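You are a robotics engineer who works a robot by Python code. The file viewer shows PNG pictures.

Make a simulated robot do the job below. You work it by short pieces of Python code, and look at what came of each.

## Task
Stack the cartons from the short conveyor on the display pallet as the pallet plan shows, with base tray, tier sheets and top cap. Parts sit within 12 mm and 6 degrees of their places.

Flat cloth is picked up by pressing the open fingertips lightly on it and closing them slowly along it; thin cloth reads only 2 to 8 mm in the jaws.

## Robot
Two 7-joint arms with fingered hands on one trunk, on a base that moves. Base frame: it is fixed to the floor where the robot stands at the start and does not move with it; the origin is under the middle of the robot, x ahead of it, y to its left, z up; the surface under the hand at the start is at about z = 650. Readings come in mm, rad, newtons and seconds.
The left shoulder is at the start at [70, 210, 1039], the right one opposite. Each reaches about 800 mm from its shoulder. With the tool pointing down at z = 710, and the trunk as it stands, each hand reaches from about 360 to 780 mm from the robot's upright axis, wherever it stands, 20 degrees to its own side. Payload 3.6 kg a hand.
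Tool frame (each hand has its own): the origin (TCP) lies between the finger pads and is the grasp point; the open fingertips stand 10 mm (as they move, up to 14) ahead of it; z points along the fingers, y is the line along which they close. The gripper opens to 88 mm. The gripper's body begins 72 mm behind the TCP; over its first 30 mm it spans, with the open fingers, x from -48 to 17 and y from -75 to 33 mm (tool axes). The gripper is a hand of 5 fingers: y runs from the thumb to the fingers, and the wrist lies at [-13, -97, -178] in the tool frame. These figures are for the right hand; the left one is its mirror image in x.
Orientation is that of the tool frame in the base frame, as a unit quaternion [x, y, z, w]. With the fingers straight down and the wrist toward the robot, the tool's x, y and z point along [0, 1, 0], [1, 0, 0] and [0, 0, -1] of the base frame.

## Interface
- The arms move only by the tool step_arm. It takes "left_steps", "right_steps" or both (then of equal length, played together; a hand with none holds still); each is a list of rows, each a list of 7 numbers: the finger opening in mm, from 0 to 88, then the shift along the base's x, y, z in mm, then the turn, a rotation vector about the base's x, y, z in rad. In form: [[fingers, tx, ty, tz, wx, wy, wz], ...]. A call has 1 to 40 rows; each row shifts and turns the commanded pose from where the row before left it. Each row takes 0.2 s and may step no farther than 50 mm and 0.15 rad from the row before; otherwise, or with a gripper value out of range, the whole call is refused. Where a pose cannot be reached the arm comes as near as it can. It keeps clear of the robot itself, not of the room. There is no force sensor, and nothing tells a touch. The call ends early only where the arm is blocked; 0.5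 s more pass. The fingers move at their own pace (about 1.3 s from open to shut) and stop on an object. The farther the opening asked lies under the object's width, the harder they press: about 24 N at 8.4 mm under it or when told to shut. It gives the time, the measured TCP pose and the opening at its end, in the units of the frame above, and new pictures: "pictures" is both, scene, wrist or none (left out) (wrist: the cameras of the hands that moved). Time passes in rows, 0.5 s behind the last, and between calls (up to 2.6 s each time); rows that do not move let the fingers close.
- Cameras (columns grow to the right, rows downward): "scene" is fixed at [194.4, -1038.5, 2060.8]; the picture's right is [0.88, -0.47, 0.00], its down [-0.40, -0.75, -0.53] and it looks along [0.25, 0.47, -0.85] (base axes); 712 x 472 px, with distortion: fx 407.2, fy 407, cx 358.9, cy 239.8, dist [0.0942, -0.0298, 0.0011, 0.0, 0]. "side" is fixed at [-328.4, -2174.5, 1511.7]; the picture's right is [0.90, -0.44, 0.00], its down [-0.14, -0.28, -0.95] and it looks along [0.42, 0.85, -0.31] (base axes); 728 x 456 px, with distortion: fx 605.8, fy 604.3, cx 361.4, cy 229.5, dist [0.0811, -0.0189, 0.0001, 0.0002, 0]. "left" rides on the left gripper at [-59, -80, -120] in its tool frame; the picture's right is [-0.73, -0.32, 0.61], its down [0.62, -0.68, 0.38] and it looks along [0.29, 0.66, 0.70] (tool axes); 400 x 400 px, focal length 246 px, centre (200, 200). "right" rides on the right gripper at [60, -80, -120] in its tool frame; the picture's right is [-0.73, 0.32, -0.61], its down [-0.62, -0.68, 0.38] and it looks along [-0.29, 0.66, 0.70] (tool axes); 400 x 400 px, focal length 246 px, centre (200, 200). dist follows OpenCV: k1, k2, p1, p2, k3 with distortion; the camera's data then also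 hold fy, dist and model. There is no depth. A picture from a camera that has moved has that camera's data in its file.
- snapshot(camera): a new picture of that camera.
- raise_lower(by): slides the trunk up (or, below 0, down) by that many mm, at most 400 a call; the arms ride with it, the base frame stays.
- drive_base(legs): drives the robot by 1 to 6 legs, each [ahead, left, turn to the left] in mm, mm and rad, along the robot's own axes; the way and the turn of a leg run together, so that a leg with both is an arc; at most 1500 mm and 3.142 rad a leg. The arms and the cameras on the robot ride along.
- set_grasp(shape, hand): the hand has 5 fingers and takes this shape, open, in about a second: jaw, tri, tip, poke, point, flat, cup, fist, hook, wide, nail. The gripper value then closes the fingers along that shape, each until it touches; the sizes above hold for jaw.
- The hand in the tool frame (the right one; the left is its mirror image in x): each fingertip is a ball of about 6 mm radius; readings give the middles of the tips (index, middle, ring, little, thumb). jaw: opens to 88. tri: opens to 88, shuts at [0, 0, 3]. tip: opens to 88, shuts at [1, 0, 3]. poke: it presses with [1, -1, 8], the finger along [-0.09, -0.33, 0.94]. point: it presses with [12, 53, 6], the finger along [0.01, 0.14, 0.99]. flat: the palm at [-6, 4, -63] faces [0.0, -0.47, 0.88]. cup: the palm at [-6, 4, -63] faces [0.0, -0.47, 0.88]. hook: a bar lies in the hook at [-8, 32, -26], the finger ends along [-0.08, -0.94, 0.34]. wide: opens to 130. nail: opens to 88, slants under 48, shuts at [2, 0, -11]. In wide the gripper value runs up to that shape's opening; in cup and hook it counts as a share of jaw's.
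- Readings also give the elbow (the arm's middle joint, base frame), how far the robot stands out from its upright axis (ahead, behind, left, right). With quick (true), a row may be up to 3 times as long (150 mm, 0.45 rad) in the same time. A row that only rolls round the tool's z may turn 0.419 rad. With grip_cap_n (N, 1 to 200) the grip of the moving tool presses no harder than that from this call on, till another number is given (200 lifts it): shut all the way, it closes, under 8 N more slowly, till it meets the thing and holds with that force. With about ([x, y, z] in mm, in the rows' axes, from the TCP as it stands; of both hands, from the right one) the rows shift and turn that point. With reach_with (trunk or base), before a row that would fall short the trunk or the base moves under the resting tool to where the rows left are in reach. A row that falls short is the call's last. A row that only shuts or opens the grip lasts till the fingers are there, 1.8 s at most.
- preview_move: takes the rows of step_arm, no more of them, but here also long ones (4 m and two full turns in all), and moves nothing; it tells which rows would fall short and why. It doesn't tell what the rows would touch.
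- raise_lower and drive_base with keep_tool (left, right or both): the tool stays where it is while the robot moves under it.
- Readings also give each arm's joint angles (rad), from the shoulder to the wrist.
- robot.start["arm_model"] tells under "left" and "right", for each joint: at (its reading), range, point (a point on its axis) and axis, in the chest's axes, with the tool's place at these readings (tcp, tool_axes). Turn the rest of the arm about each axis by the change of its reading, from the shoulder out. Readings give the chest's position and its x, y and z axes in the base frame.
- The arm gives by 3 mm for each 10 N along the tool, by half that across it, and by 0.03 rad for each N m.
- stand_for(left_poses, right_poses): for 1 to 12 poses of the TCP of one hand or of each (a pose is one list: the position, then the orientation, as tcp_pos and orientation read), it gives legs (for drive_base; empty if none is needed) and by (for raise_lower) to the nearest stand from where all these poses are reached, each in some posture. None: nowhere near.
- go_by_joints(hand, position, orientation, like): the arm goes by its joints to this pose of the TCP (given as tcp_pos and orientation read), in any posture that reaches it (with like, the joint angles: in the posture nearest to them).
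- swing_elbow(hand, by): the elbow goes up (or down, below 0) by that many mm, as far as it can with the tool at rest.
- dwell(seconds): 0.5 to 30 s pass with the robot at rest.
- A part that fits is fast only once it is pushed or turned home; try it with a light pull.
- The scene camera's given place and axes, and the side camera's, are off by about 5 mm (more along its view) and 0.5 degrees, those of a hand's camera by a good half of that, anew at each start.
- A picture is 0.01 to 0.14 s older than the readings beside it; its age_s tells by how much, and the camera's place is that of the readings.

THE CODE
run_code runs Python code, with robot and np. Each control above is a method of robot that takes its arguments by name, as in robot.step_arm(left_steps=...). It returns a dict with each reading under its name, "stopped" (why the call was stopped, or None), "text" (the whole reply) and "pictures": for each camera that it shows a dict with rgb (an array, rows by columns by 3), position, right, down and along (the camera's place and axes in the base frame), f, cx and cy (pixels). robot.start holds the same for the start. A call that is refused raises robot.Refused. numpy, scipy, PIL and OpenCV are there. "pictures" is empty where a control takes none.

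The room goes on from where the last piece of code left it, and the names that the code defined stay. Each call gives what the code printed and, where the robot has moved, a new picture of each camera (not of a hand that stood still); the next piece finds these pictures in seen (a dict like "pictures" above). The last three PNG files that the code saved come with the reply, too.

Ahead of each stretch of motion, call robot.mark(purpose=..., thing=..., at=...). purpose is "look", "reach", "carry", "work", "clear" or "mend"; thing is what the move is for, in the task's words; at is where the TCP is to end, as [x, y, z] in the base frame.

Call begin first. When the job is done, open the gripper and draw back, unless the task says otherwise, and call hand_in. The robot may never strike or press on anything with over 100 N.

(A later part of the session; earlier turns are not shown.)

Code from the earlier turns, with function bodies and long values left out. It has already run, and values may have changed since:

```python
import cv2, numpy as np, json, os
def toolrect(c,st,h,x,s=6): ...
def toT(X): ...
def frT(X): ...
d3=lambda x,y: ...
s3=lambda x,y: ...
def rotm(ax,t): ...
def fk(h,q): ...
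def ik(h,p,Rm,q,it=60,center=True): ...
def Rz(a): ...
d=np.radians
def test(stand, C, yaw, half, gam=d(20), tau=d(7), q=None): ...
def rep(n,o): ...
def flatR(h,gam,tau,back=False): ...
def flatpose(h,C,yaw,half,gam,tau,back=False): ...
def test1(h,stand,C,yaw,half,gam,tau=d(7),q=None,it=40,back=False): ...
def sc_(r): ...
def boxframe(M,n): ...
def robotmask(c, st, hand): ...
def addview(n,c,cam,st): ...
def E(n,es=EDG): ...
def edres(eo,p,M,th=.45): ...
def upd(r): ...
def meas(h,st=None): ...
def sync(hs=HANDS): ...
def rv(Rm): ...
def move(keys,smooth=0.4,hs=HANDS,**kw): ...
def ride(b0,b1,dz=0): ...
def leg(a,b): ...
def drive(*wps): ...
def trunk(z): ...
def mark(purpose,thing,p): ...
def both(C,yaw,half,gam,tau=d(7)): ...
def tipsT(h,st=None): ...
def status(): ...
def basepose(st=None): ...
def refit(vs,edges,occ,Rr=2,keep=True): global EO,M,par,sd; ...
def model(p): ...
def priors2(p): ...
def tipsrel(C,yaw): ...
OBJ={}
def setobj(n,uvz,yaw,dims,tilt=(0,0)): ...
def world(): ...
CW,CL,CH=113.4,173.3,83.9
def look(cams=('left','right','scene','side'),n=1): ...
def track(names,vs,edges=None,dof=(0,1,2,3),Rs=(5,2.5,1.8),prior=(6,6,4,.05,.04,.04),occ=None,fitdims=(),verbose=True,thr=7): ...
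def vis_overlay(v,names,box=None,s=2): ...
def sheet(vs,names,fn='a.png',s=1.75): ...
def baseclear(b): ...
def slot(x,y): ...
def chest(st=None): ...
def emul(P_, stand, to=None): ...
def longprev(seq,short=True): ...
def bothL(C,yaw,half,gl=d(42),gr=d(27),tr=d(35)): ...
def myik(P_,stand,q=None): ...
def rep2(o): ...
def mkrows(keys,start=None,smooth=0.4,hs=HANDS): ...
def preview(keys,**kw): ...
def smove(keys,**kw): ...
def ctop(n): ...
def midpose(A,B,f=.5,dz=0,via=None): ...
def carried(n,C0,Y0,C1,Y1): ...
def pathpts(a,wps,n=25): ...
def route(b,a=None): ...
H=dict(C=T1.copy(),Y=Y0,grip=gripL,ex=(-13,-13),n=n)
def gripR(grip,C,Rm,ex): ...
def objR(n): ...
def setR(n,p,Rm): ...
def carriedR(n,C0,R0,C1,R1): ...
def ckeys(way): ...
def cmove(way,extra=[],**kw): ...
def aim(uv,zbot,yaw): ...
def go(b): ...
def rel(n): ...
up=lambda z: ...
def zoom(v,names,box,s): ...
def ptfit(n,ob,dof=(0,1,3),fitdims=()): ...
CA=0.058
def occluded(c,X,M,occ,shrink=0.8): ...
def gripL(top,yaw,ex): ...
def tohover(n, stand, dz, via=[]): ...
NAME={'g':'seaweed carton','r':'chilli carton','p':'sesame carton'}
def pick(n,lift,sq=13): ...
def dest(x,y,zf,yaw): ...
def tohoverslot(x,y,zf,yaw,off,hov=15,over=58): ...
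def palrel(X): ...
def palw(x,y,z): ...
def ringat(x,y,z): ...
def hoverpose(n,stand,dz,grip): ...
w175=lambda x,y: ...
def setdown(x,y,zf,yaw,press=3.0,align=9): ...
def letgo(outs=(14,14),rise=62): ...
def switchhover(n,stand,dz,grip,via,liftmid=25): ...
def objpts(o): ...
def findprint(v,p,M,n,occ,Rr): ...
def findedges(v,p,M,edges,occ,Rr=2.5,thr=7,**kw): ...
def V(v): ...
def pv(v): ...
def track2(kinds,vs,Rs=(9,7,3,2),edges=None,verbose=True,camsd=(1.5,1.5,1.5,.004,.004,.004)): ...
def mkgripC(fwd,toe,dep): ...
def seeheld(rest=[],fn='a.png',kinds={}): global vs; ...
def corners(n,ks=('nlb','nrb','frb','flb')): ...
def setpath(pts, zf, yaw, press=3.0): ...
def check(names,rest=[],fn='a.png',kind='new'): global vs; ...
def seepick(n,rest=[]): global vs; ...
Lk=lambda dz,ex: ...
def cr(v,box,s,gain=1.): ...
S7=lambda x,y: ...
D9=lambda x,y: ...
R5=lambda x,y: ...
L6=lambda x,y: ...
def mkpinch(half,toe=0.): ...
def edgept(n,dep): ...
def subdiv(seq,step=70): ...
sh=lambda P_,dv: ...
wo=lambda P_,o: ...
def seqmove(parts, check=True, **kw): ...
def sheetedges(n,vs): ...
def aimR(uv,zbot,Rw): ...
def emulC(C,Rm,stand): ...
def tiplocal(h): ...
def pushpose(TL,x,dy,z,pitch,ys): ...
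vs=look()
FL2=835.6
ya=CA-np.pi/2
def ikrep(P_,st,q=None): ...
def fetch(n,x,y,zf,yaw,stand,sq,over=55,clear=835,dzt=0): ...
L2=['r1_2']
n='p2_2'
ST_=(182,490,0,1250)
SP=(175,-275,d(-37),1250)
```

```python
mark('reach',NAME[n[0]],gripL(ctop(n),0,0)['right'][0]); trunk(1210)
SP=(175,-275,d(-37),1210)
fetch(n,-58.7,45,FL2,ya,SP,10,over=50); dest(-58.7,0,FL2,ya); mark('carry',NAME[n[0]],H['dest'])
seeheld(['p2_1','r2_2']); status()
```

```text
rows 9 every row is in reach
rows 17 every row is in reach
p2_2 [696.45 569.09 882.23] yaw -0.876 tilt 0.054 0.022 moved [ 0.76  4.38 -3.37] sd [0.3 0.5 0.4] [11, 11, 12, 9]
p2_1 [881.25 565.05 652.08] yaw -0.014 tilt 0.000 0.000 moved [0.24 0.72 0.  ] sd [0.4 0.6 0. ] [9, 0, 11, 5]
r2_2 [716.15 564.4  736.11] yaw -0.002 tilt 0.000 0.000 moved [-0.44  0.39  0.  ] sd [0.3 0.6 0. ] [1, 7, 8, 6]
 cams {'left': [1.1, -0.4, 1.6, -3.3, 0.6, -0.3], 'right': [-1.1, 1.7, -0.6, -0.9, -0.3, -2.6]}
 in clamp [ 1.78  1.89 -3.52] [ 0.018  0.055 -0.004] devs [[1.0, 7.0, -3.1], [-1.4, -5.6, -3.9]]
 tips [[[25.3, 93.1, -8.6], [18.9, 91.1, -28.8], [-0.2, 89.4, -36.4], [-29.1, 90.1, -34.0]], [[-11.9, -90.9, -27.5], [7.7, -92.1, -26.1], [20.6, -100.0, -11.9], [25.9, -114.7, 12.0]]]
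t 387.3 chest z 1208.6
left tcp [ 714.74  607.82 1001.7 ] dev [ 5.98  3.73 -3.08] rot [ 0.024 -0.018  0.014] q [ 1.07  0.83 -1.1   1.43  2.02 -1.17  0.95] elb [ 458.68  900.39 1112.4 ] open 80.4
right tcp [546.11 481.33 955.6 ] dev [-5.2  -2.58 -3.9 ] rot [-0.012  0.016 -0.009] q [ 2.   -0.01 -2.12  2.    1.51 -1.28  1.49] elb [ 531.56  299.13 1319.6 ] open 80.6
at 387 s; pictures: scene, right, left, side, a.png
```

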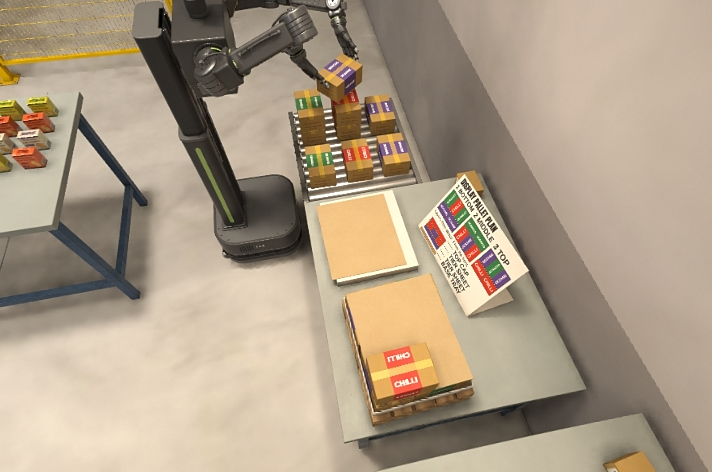

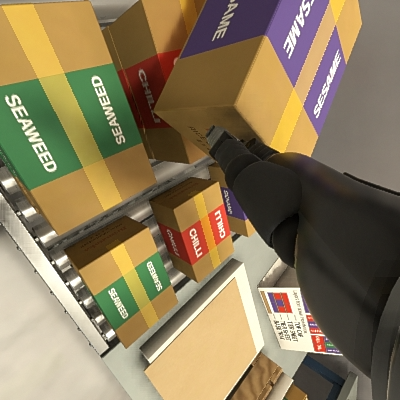

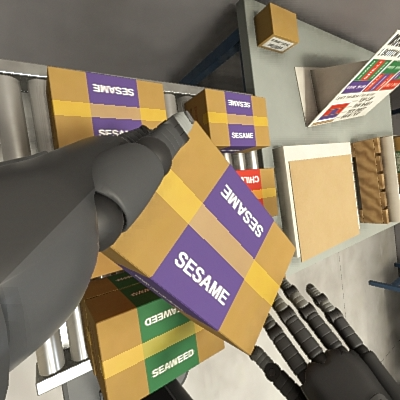

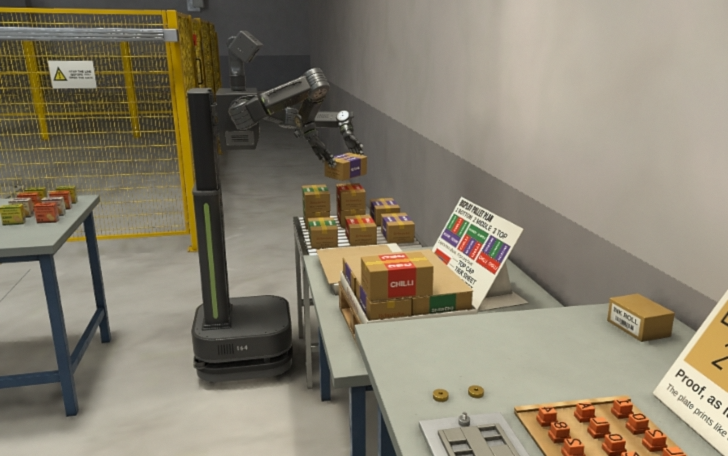

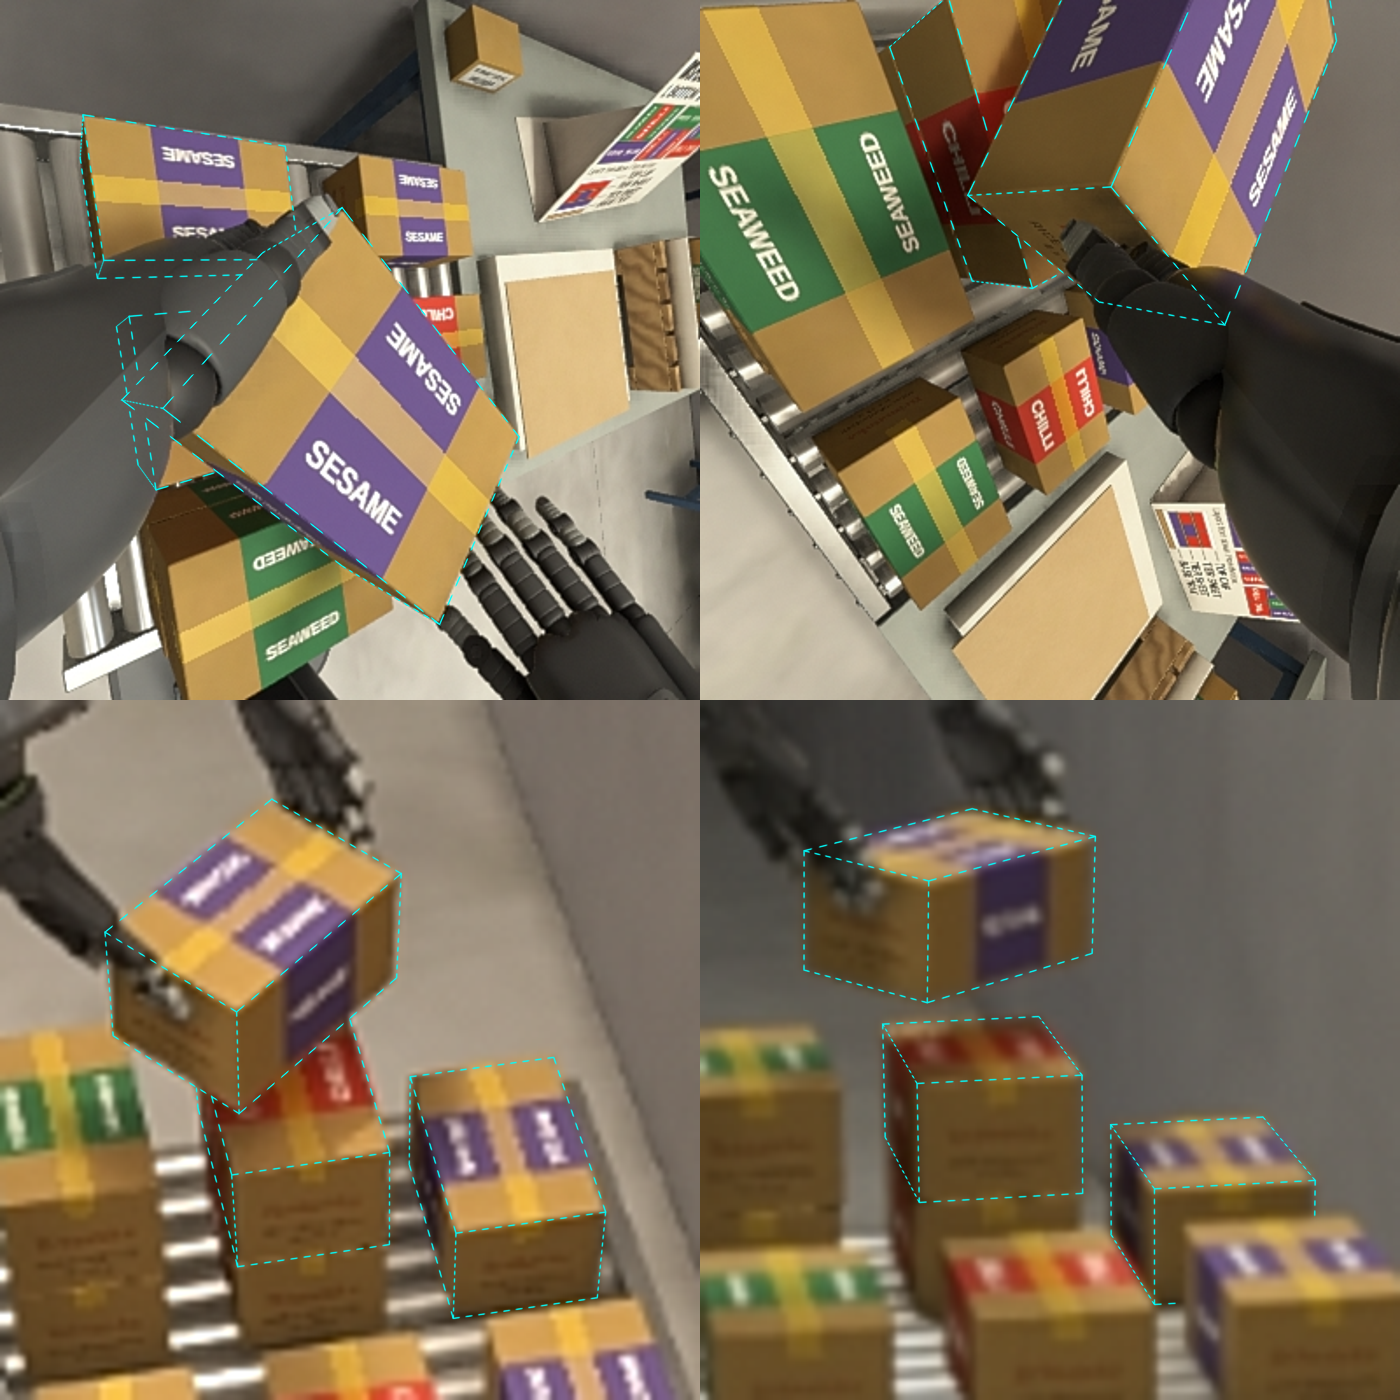

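```python
go(SP); seeheld(['s1','r1_2']); print(rel(n),corners(n),corners('r1_2')); status()
```

```text
route [[150.0, -160.0, -0.0], [175.0, -275.0, -0.65]] t 387.3
base [ 176.163 -282.85    -0.644] t 416.6
p2_2 [ 639.14 -518.38  878.25] yaw -1.514 tilt 0.054 -0.014 moved [ 1.23  2.03 -3.98] sd [0.3 0.3 0.3] [11, 12, 9, 9]
s1 [ 695.64 -555.97  833.14] yaw 0.063 tilt 0.000 0.000 moved [-0.04  0.01  0.  ] sd [0.3 0.3 0. ] [6, 4, 8, 5]
r1_2 [ 644.89 -677.46  835.6 ] yaw -1.532 tilt 0.000 0.000 moved [ 0.14 -0.4   0.  ] sd [0.2 0.3 0. ] [13, 5, 9, 13]
 cams {'left': [-0.6, -0.9, 0.9, -2.0, -1.3, 0.7], 'right': [-2.5, 0.0, -2.1, 3.7, -3.4, 1.0]}
 in clamp [-0.35  3.27 -7.49] [ 0.018  0.053 -0.003] devs [[-1.4, 7.2, -2.5], [-1.5, -3.7, -4.2]]
 tips [[[24.4, 92.9, -4.9], [18.4, 89.8, -24.3], [-1.1, 88.8, -31.3], [-29.6, 89.0, -29.4]], [[-10.5, -91.2, -23.9], [9.4, -91.4, -22.0], [22.2, -99.4, -7.9], [27.5, -114.1, 16.1]]]
(array([-54.79,  42.42]), 0.0) [[31.8, 99.1, 882.8], [-141.5, 99.0, 879.7], [-141.4, -14.2, 873.7], [31.9, -14.2, 876.7]] [[29.6, -61.5, 835.6], [-143.6, -58.6, 835.6], [-145.6, -172.0, 835.6], [27.7, -174.9, 835.6]]
t 416.6 chest z 1208.6
left tcp [ 675.76 -497.84 1002.3 ] dev [ 7.09  1.83 -2.48] rot [ 0.008 -0.027  0.014] q [ 1.07  0.83 -1.1   1.44  2.02 -1.17  0.95] elb [ 645.1  -111.59 1108.9 ] open 80.4
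right tcp [ 466.87 -500.85  955.3 ] dev [-3.75  1.24 -4.2 ] rot [-0.003  0.017 -0.01 ] q [ 2.   -0.02 -2.12  2.    1.5  -1.28  1.5 ] elb [ 347.23 -638.85 1322.3 ] open 80.6
at 417 s; pictures: scene, right, left, side, a.png
```

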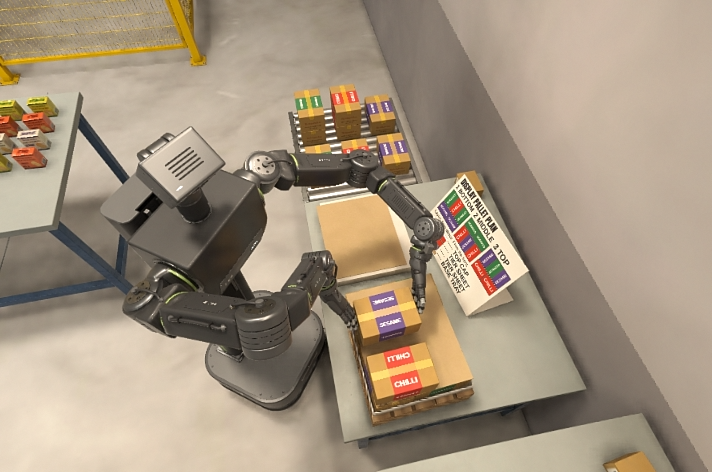

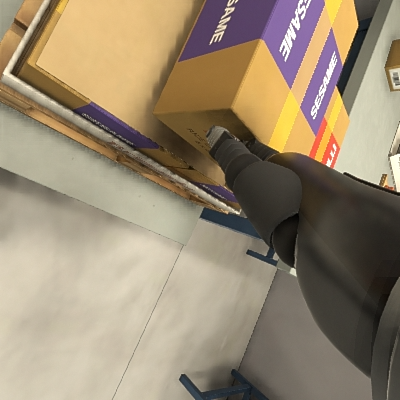

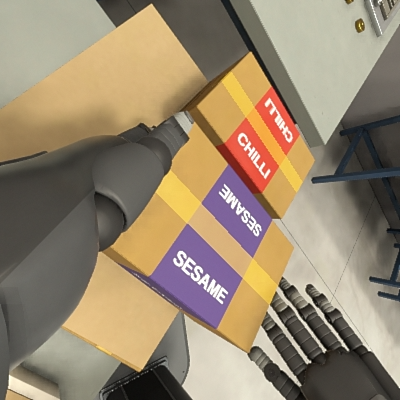

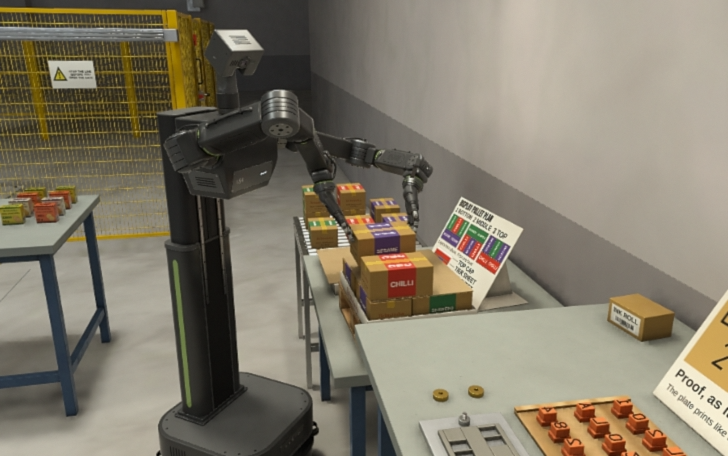

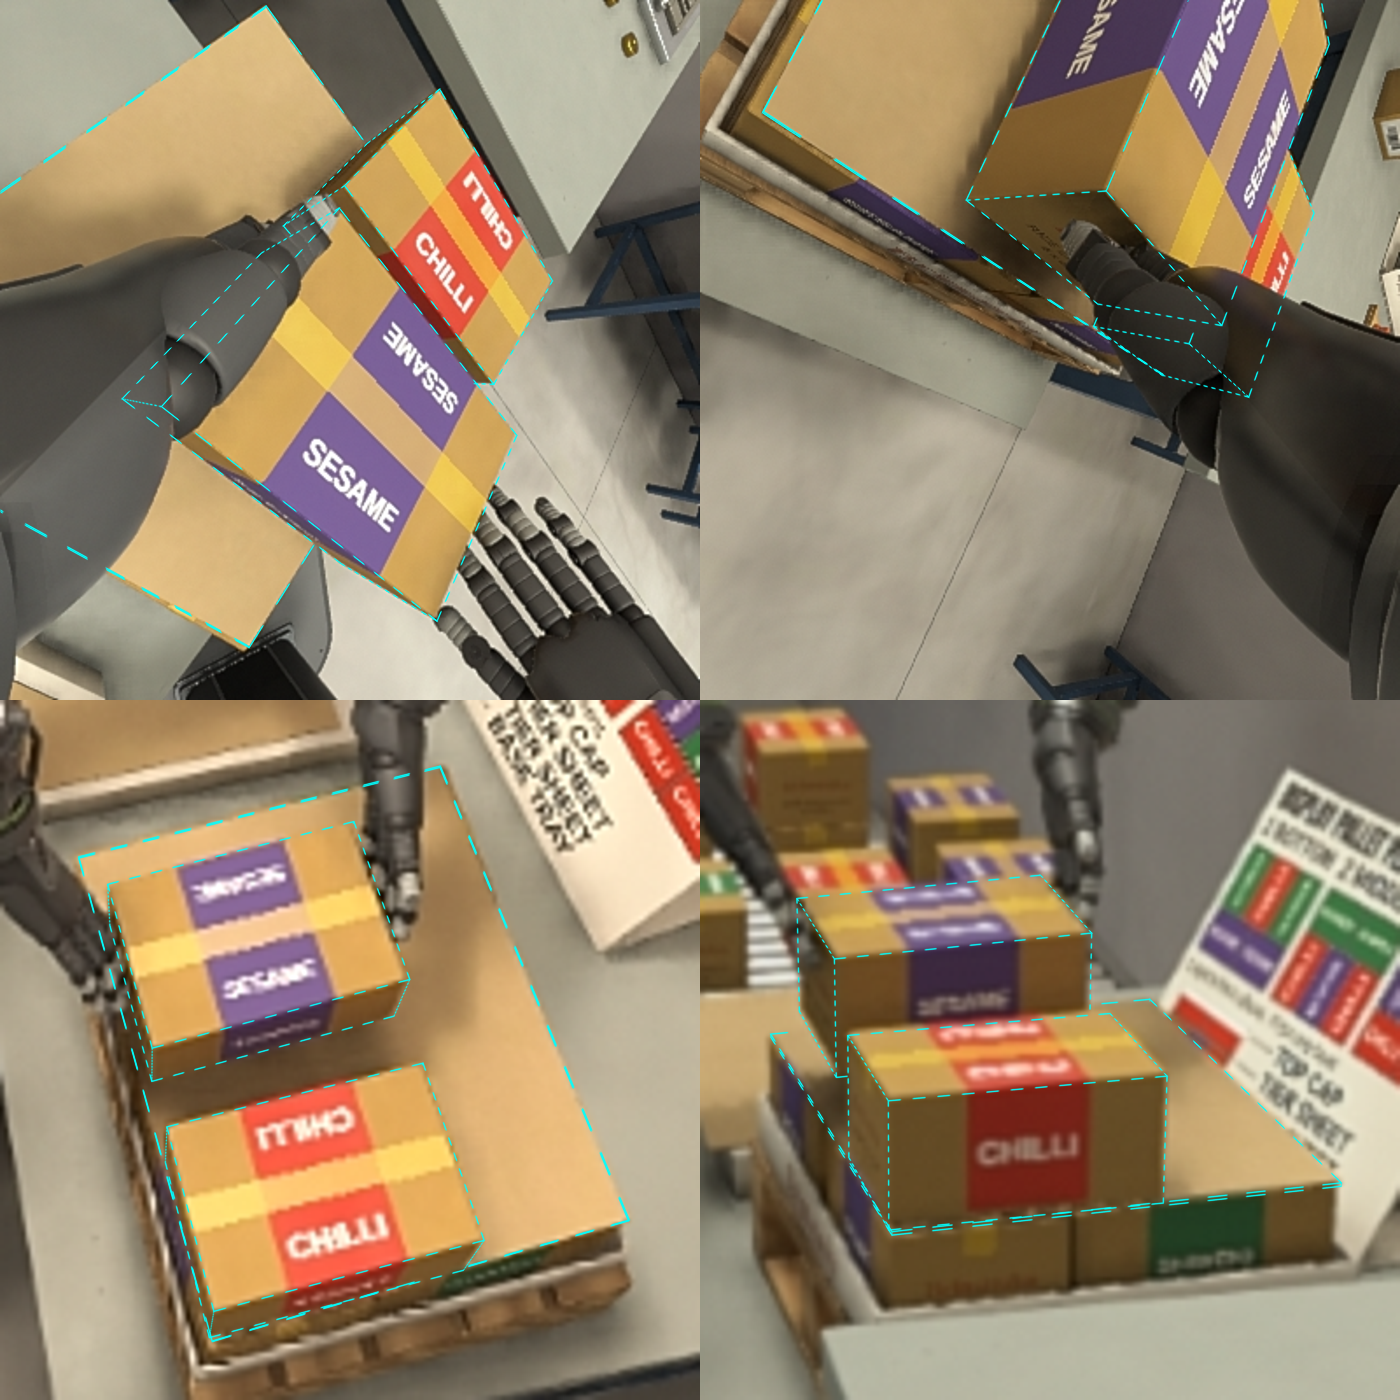

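```python
def lowerto(x,y,zf,yaw,hz=12):
    Cq,Rq=aim(slot(x,y),zf+hz,yaw); cmove([(Cq+up(5)+Rz(CA)@[0,6,0],Rq,90),(Cq,Rq,45)])
lowerto(-59,6,FL2,ya-.006); seeheld(['s1','r1_2']); print(rel(n),corners(n),corners(n,('frt','nrt','nlt','flt')),corners('r1_2'))
```

```text
rows 5 every row is in reach
p2_2 [ 634.72 -554.33  847.18] yaw -1.511 tilt 0.003 0.011 moved [-1.53 -0.1  -0.42] sd [0.4 0.3 0.2] [11, 11, 7, 4]
s1 [ 695.85 -555.67  833.14] yaw 0.064 tilt 0.000 0.000 moved [0.21 0.29 0.  ] sd [0.3 0.3 0. ] [6, 2, 8, 5]
r1_2 [ 645.01 -677.48  835.6 ] yaw -1.532 tilt 0.000 0.000 moved [ 0.11 -0.01  0.  ] sd [0.2 0.3 0. ] [10, 6, 9, 13]
 cams {'left': [-1.9, -1.0, 2.3, -0.9, -1.4, 1.1], 'right': [-2.2, -1.0, -1.4, 1.1, -4.0, 1.6]}
 in clamp [-0.07  2.63 -7.94] [0.007 0.057 0.005] devs [[-0.3, 7.1, -3.2], [0.4, -5.4, -3.2]]
 tips [[[26.5, 92.0, -3.4], [20.0, 90.8, -23.3], [0.5, 88.1, -30.3], [-27.7, 88.9, -29.4]], [[-8.2, -91.8, -23.4], [11.0, -91.2, -23.1], [23.1, -100.7, -8.0], [28.3, -115.6, 15.8]]]
(array([-61.22,   6.77]), 0.2) [[25.2, 63.8, 846.5], [-148.1, 63.1, 848.3], [-147.7, -50.2, 847.9], [25.6, -49.6, 846.1]] [[-146.8, -50.5, 931.8], [-147.2, 62.9, 932.2], [26.1, 63.5, 930.3], [26.5, -49.9, 930.0]] [[29.8, -61.6, 835.6], [-143.5, -58.6, 835.6], [-145.5, -171.9, 835.6], [27.8, -175.0, 835.6]]
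at 418 s; pictures: scene, right, left, side, a.png
```

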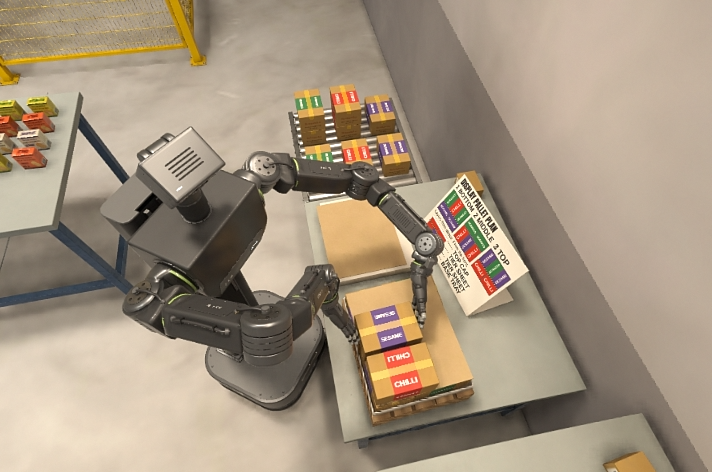

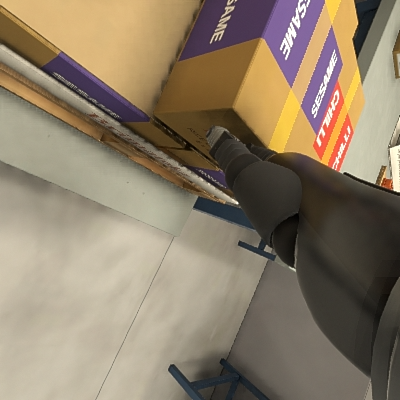

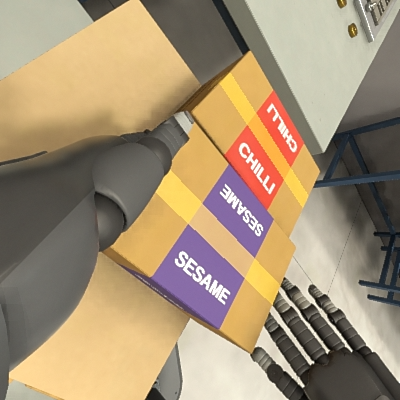

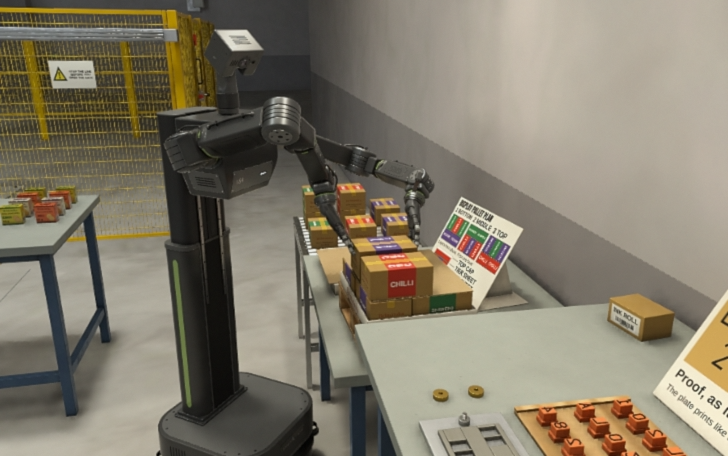

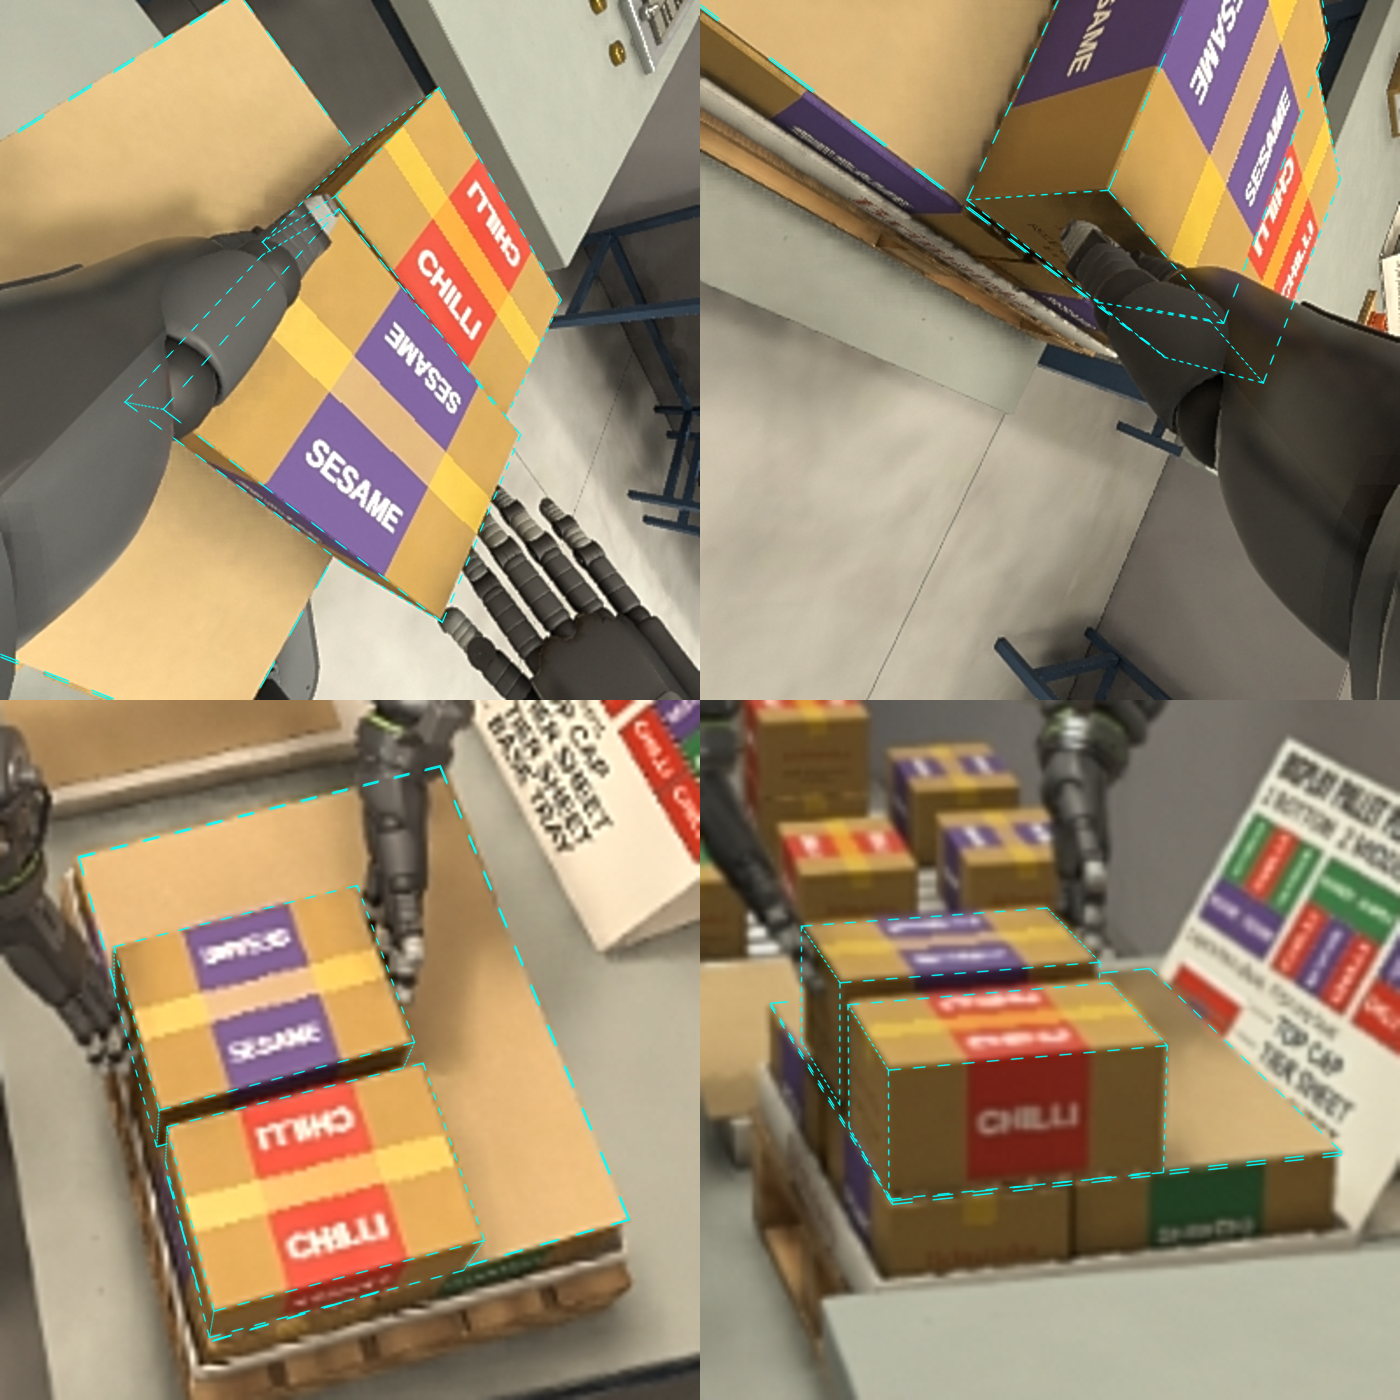

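```python
setpath([(-59,-.5,5,30)],FL2,ya-.008); letgo(); check([n],['s1','r1_2']); print(corners(n)); L2.append(n)
```

```text
rows 6 every row is in reach
rows 12 every row is in reach
p2_2 [ 637.34 -557.97  835.6 ] yaw -1.519 tilt 0.000 0.000 moved [0.72 2.74 0.  ] sd [0.2 0.3 0. ] [10, 13, 9, 9]
s1 [ 695.88 -555.72  833.14] yaw 0.067 tilt 0.000 0.000 moved [ 0.03 -0.04  0.  ] sd [0.3 0.3 0. ] [6, 2, 8, 5]
r1_2 [ 645.31 -676.88  835.6 ] yaw -1.529 tilt 0.000 0.000 moved [0.3 0.6 0. ] sd [0.2 0.3 0. ] [9, 9, 7, 13]
 cams {'left': [-2.1, -0.3, 1.4, 1.4, -2.2, 3.4], 'right': [-2.5, -1.2, 1.5, 2.6, -2.8, 0.8]}
p2_2 (array([-58.81,   2.98]), -0.2)
s1 (array([-0.23,  1.95]), 0.6)
r1_2 (array([ -57.52, -116.18]), -0.8)
[[28.1, 59.3, 835.6], [-145.2, 60.0, 835.6], [-145.7, -53.4, 835.6], [27.6, -54.1, 835.6]]
at 423 s; pictures: scene, right, left, side, a.png
```

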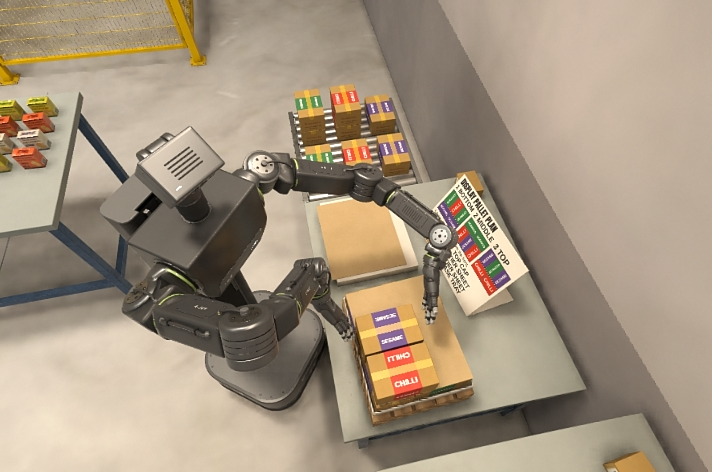

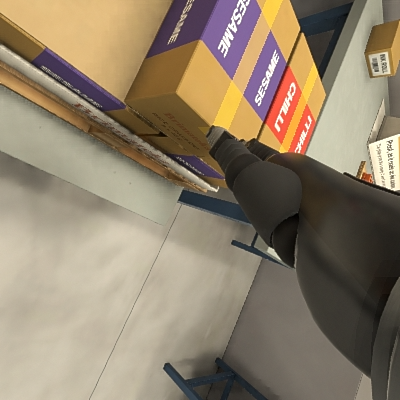

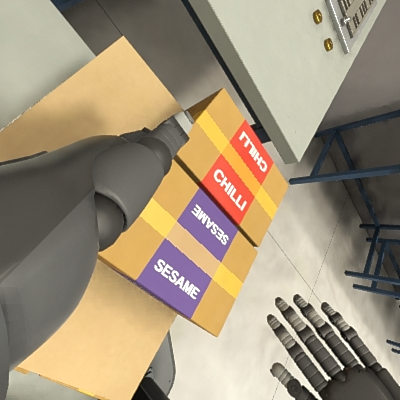

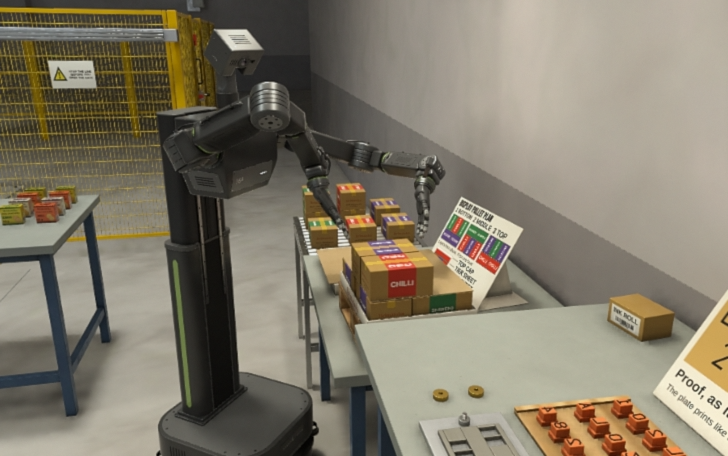

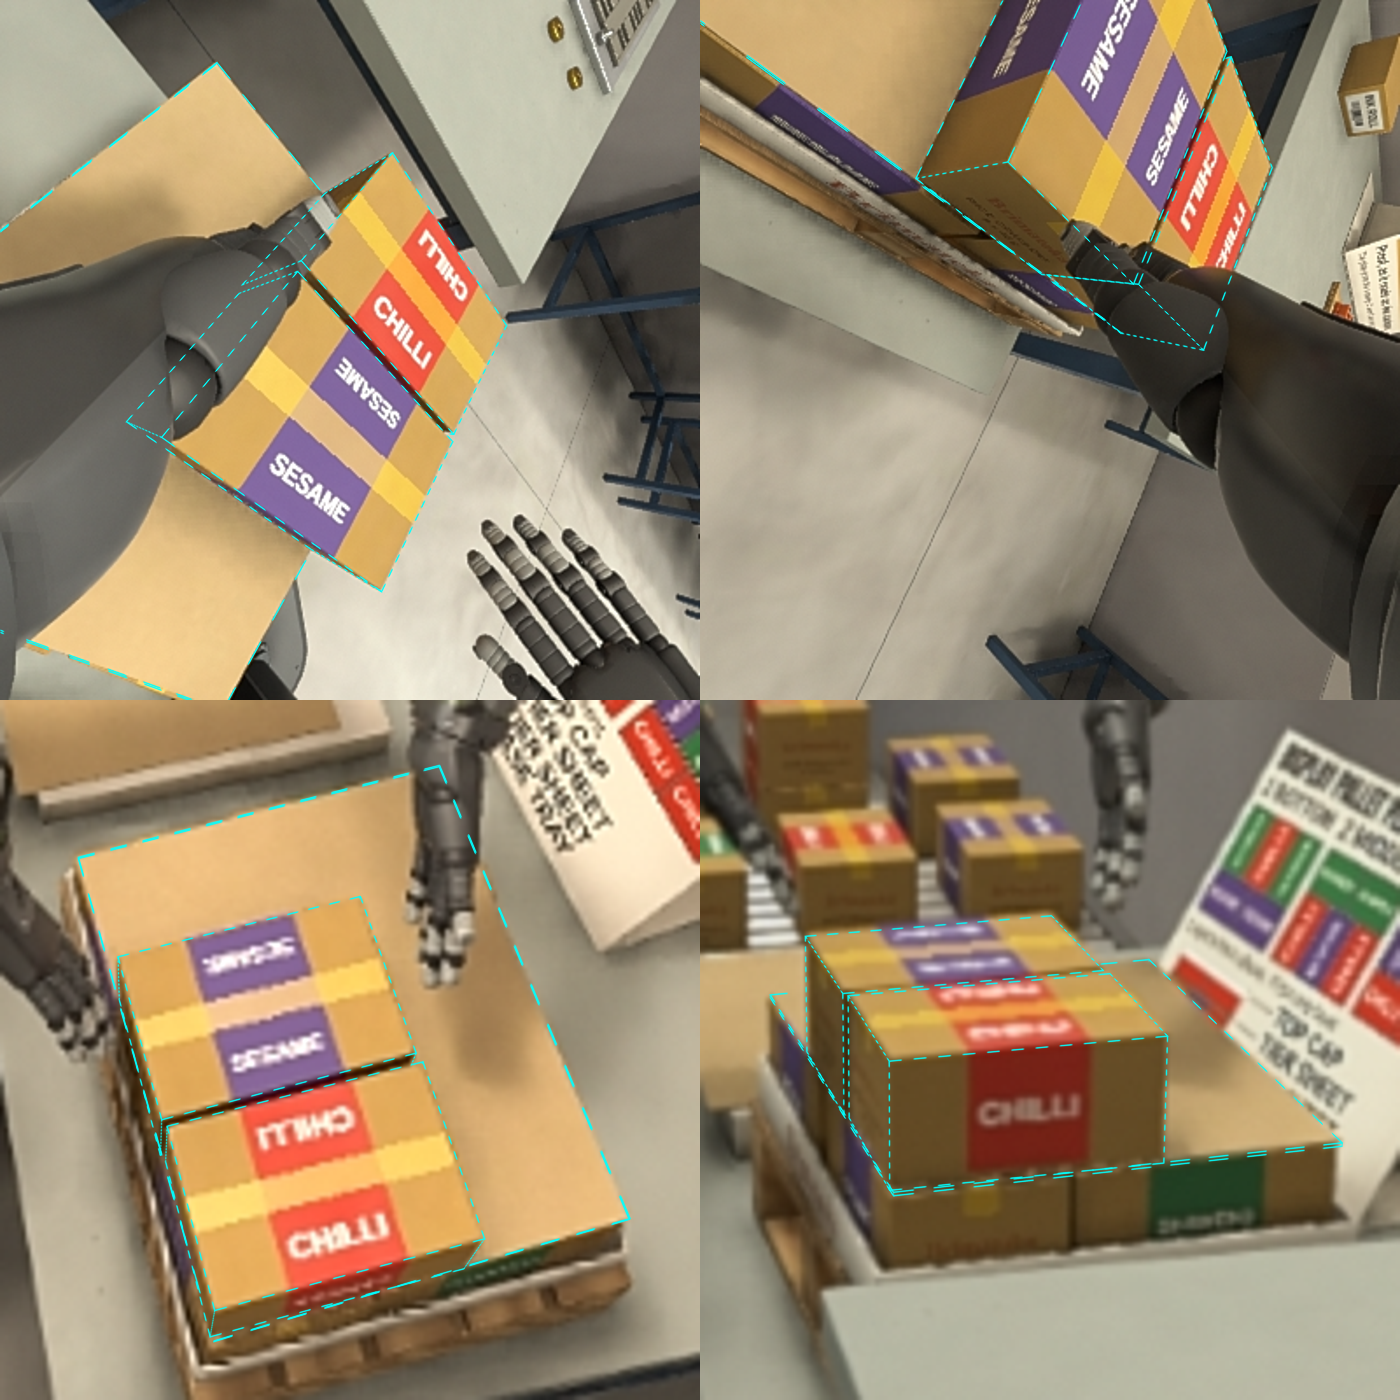

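```python
n='r2_2'; ST_=(150,485,0,1210); print(baseclear(ST_),ikrep(gripL(ctop(n),0,0),ST_))
tohover(n,ST_,155); go(ST_); seepick(n,['r2_1','g2_2','p2_1','r1_1']); sheet(vs,[n,'r2_1','g2_2','p2_1','r1_1']); status()
```

```text
66.72361514946044 l e0 m0.80(j4) ez-206 r e0 m0.40(j6) ez-114
rows 9 every row is in reach
route [[150.0, -160.0, 0.0], [150.0, 485.0, 0.0]] t 425.7
base [148.242 492.908   0.014] t 431.4
r2_2 [716.7  564.81 736.23] yaw 0.003 tilt 0.000 0.000 moved [0.55 0.41 0.11] sd [0.2 0.4 0.3] [9, 15, 11, 5]
r2_1 [715.82 564.24 651.55] yaw -0.017 tilt 0.000 0.000 moved [-0.04  4.93 -0.6 ] sd [0.3 0.5 0.8] [3, 9, 7, 4]
g2_2 [551.29 564.72 736.2 ] yaw 0.000 tilt 0.000 0.000 moved [-0.02  0.06  0.29] sd [0.2 0.4 0.4] [10, 6, 13, 6]
p2_1 [881.55 566.28 651.31] yaw -0.014 tilt 0.000 0.000 moved [ 0.3   1.23 -0.77] sd [0.4 0.5 0.4] [8, 7, 9, 5]
r1_1 [716.22 301.26 651.8 ] yaw -0.020 tilt 0.000 0.000 moved [ 0.27  0.32 -0.34] sd [0.3 0.4 0.4] [12, 13, 13, 10]
 cams {'left': [0.3, -0.2, 1.5, 0.8, -1.1, -0.2], 'right': [-0.1, -0.3, -0.8, 0.4, -0.1, 0.4]}
t 431.4 chest z 1208.7
left tcp [ 689.59  642.84 1009.2 ] dev [-2.53 -0.28 -1.2 ] rot [-0.001  0.002 -0.005] q [ 1.01  1.1  -1.21  2.01  1.06 -0.65  2.43] elb [ 349.14  967.34 1125.8 ] open 0.0
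right tcp [683.91 389.93 964.7 ] dev [-2.44  0.78 -0.41] rot [ 0.001 -0.002 -0.001] q [ 1.93  0.49 -2.2   1.81  1.34 -0.83  0.1 ] elb [ 487.55  164.44 1293.3 ] open 80.5
at 431 s; pictures: scene, right, left, side, a.png
```

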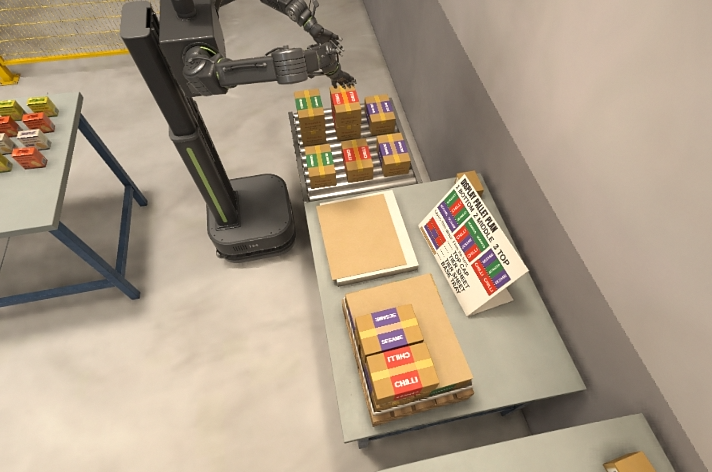

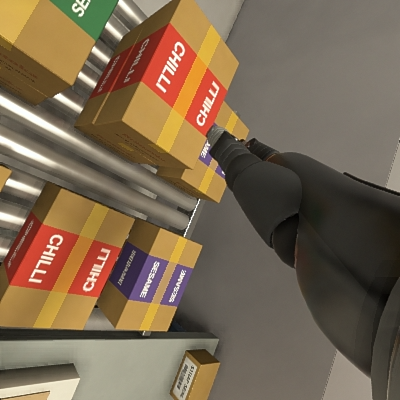

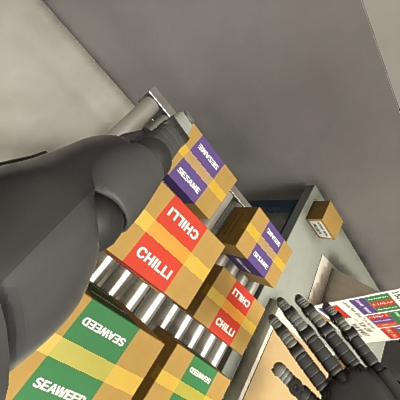

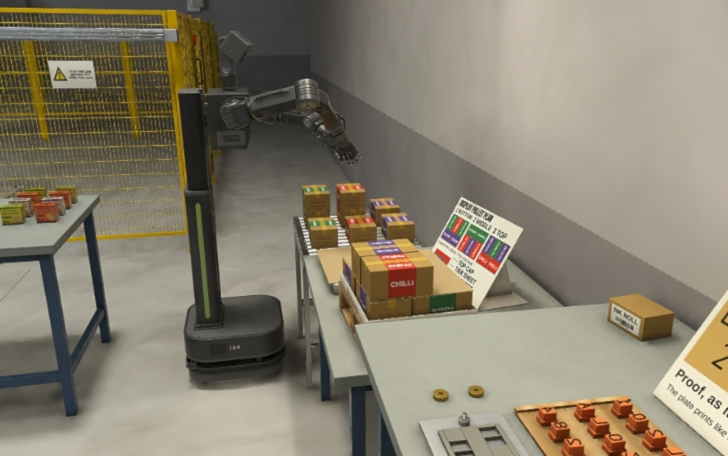

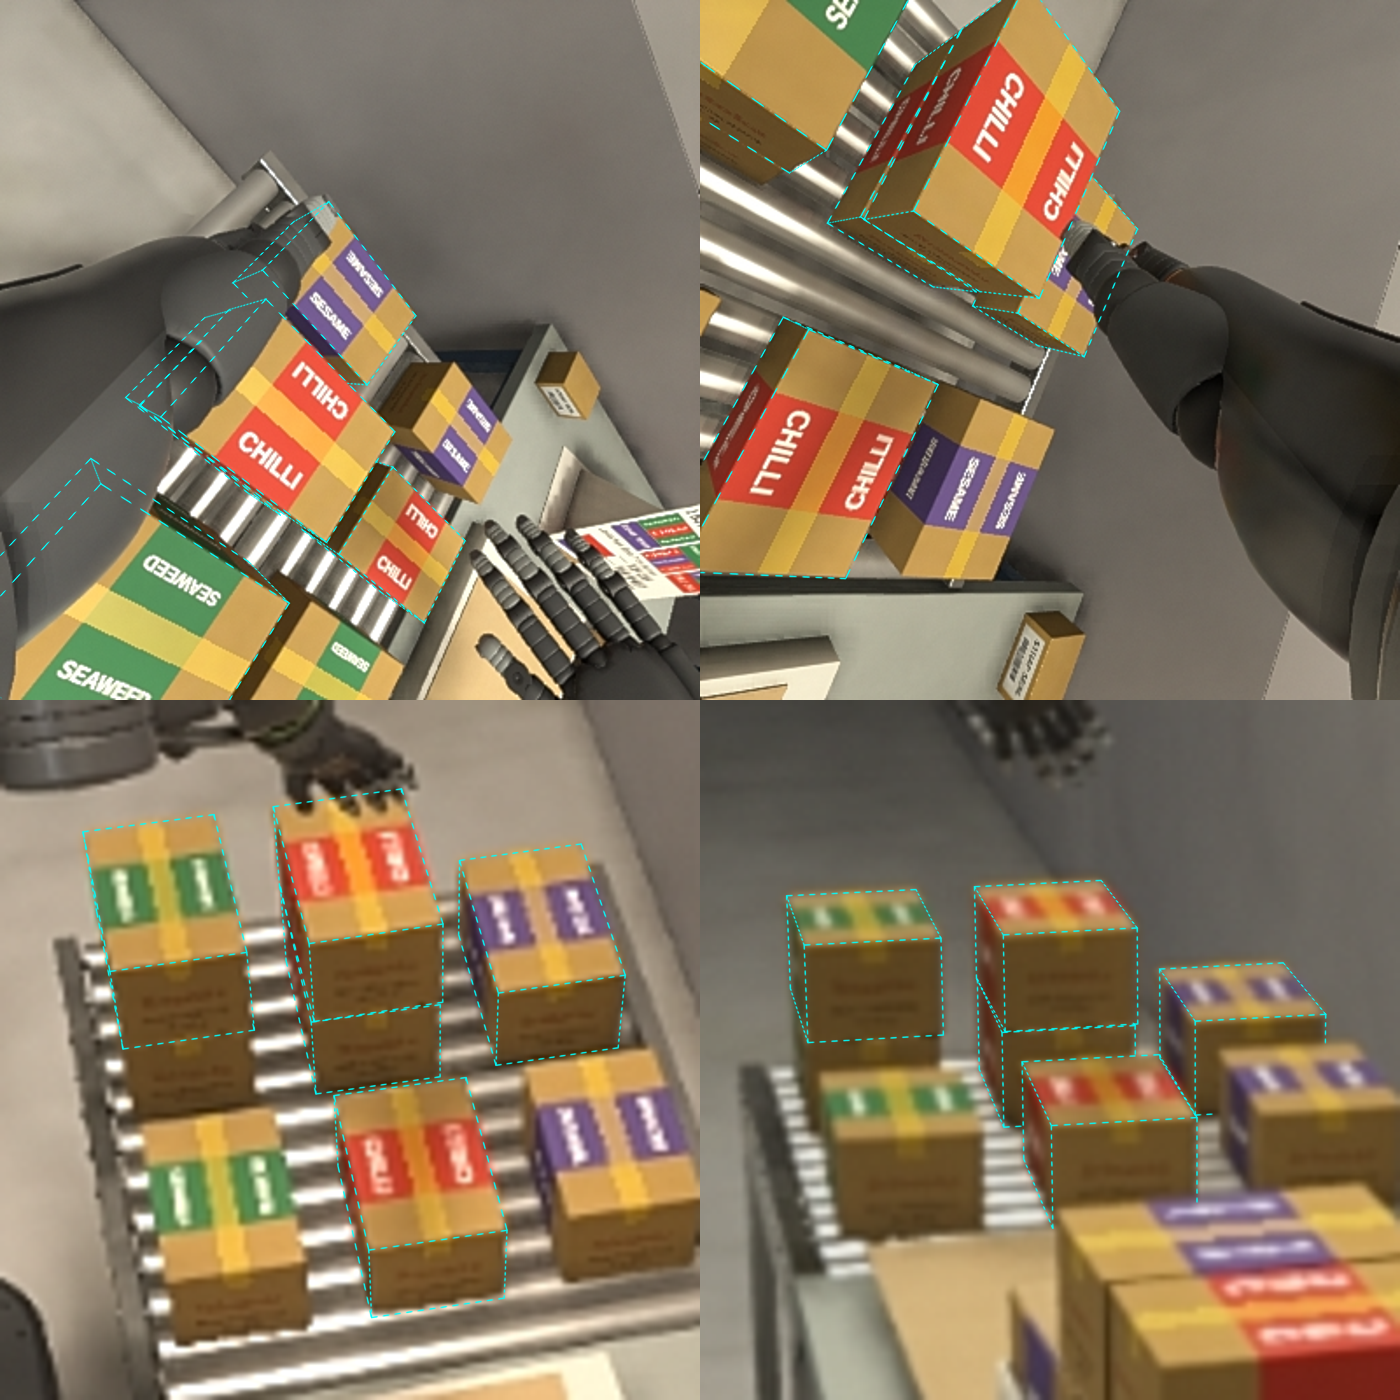

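```python
SP=(175,-170,d(-39),1210)
fetch(n,-58.7,118+42,FL2,ya,SP,10,over=50); dest(-58.7,118,FL2,ya); mark('carry',NAME[n[0]],H['dest'])
seeheld(['r2_1','g2_2'])
def gripok(lim=.09):
    n=H['n']; Q=H['R'].T; x=OBJ[n]['x']; dp=Q@(x[:3]+objR(n)@[0,0,CH]-H['C']); w=rv(Q@objR(n)); return np.abs(w).max()<lim and abs(dp[2])<8 and abs(dp[0])<6
if gripok():
    go(SP); seeheld(['s1','p2_2']); print(rel(n),corners(n),corners('p2_2')); status()
```

```text
rows 10 every row is in reach
rows 14 every row is in reach
r2_2 [642.72 608.49 883.78] yaw -0.808 tilt 0.033 0.008 moved [ 2.09  2.28 -1.82] sd [0.3 0.5 0.3] [11, 11, 12, 8]
r2_1 [715.98 565.45 651.55] yaw -0.021 tilt 0.000 0.000 moved [0.15 1.2  0.  ] sd [0.5 0.5 0. ] [0, 2, 11, 5]
g2_2 [551.13 564.37 736.2 ] yaw -0.000 tilt 0.000 0.000 moved [-0.15 -0.35  0.  ] sd [0.3 0.4 0. ] [8, 13, 13, 7]
 cams {'left': [0.7, -1.2, 1.7, -1.7, 1.4, -1.2], 'right': [0.1, 0.8, -0.2, -2.4, 0.3, -0.1]}
 in clamp [ 2.27  1.66 -1.87] [0.017 0.03  0.01 ] devs [[-1.0, 6.9, -0.5], [-1.8, -3.9, -1.3]]
 tips [[[24.3, 92.6, -8.4], [16.8, 90.6, -28.8], [-2.4, 89.8, -35.0], [-30.4, 90.5, -32.6]], [[-15.4, -90.5, -26.4], [5.6, -90.2, -25.2], [18.1, -98.5, -11.2], [23.7, -113.3, 12.6]]]
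route [[150.0, -40.0, 0.01], [175.0, -170.0, -0.68]] t 437.5
base [ 180.124 -166.637   -0.683] t 465.1
r2_2 [ 637.68 -392.13  880.28] yaw -1.510 tilt 0.094 -0.005 moved [ 4.33  4.75 -3.5 ] sd [0.3 0.3 0.3] [11, 11, 10, 8]
s1 [ 695.17 -555.68  833.14] yaw 0.066 tilt 0.000 0.000 moved [-0.71  0.04  0.  ] sd [0.3 0.4 0. ] [3, 2, 8, 5]
p2_2 [ 637.33 -558.39  835.6 ] yaw -1.518 tilt 0.000 0.000 moved [-0.01 -0.41  0.  ] sd [0.2 0.3 0. ] [13, 4, 9, 9]
 cams {'left': [-2.3, -1.3, 1.5, -1.2, -2.3, 1.2], 'right': [-2.3, 1.2, -0.9, 2.3, -3.1, 2.7]}
 in clamp [ 3.09  6.81 -5.69] [0.01  0.094 0.005] devs [[1.1, 9.7, -0.7], [0.5, -2.7, -3.2]]
 tips [[[24.2, 90.9, -2.1], [19.2, 89.7, -23.0], [0.3, 89.7, -31.1], [-27.4, 89.4, -30.8]], [[-11.9, -90.9, -25.3], [9.6, -91.5, -22.8], [20.4, -102.1, -8.8], [24.7, -117.0, 15.2]]]
(array([-49.17, 168.55]), 0.3) [[37.2, 225.3, 886.5], [-136.1, 224.7, 884.6], [-135.5, 111.8, 874.1], [37.8, 112.4, 875.9]] [[28.0, 59.0, 835.6], [-145.3, 59.5, 835.6], [-145.7, -53.9, 835.6], [27.6, -54.4, 835.6]]
t 465.1 chest z 1201.5
left tcp [ 674.15 -374.18 1004.1 ] dev [ 9.77 -0.52 -0.68] rot [ 0.001 -0.029  0.016] q [ 1.08  0.96 -1.15  1.54  2.08 -1.11  0.95] elb [ 655.24   19.72 1118.8 ] open 0.0
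right tcp [ 463.63 -375.88  956.3 ] dev [-2.68 -0.66 -3.2 ] rot [ 0.     0.018 -0.009] q [ 1.97 -0.04 -2.05  2.01  1.5  -1.33  1.5 ] elb [ 343.62 -523.46 1309.3 ] open 0.0
at 465 s; pictures: scene, right, left, side, a.png
```

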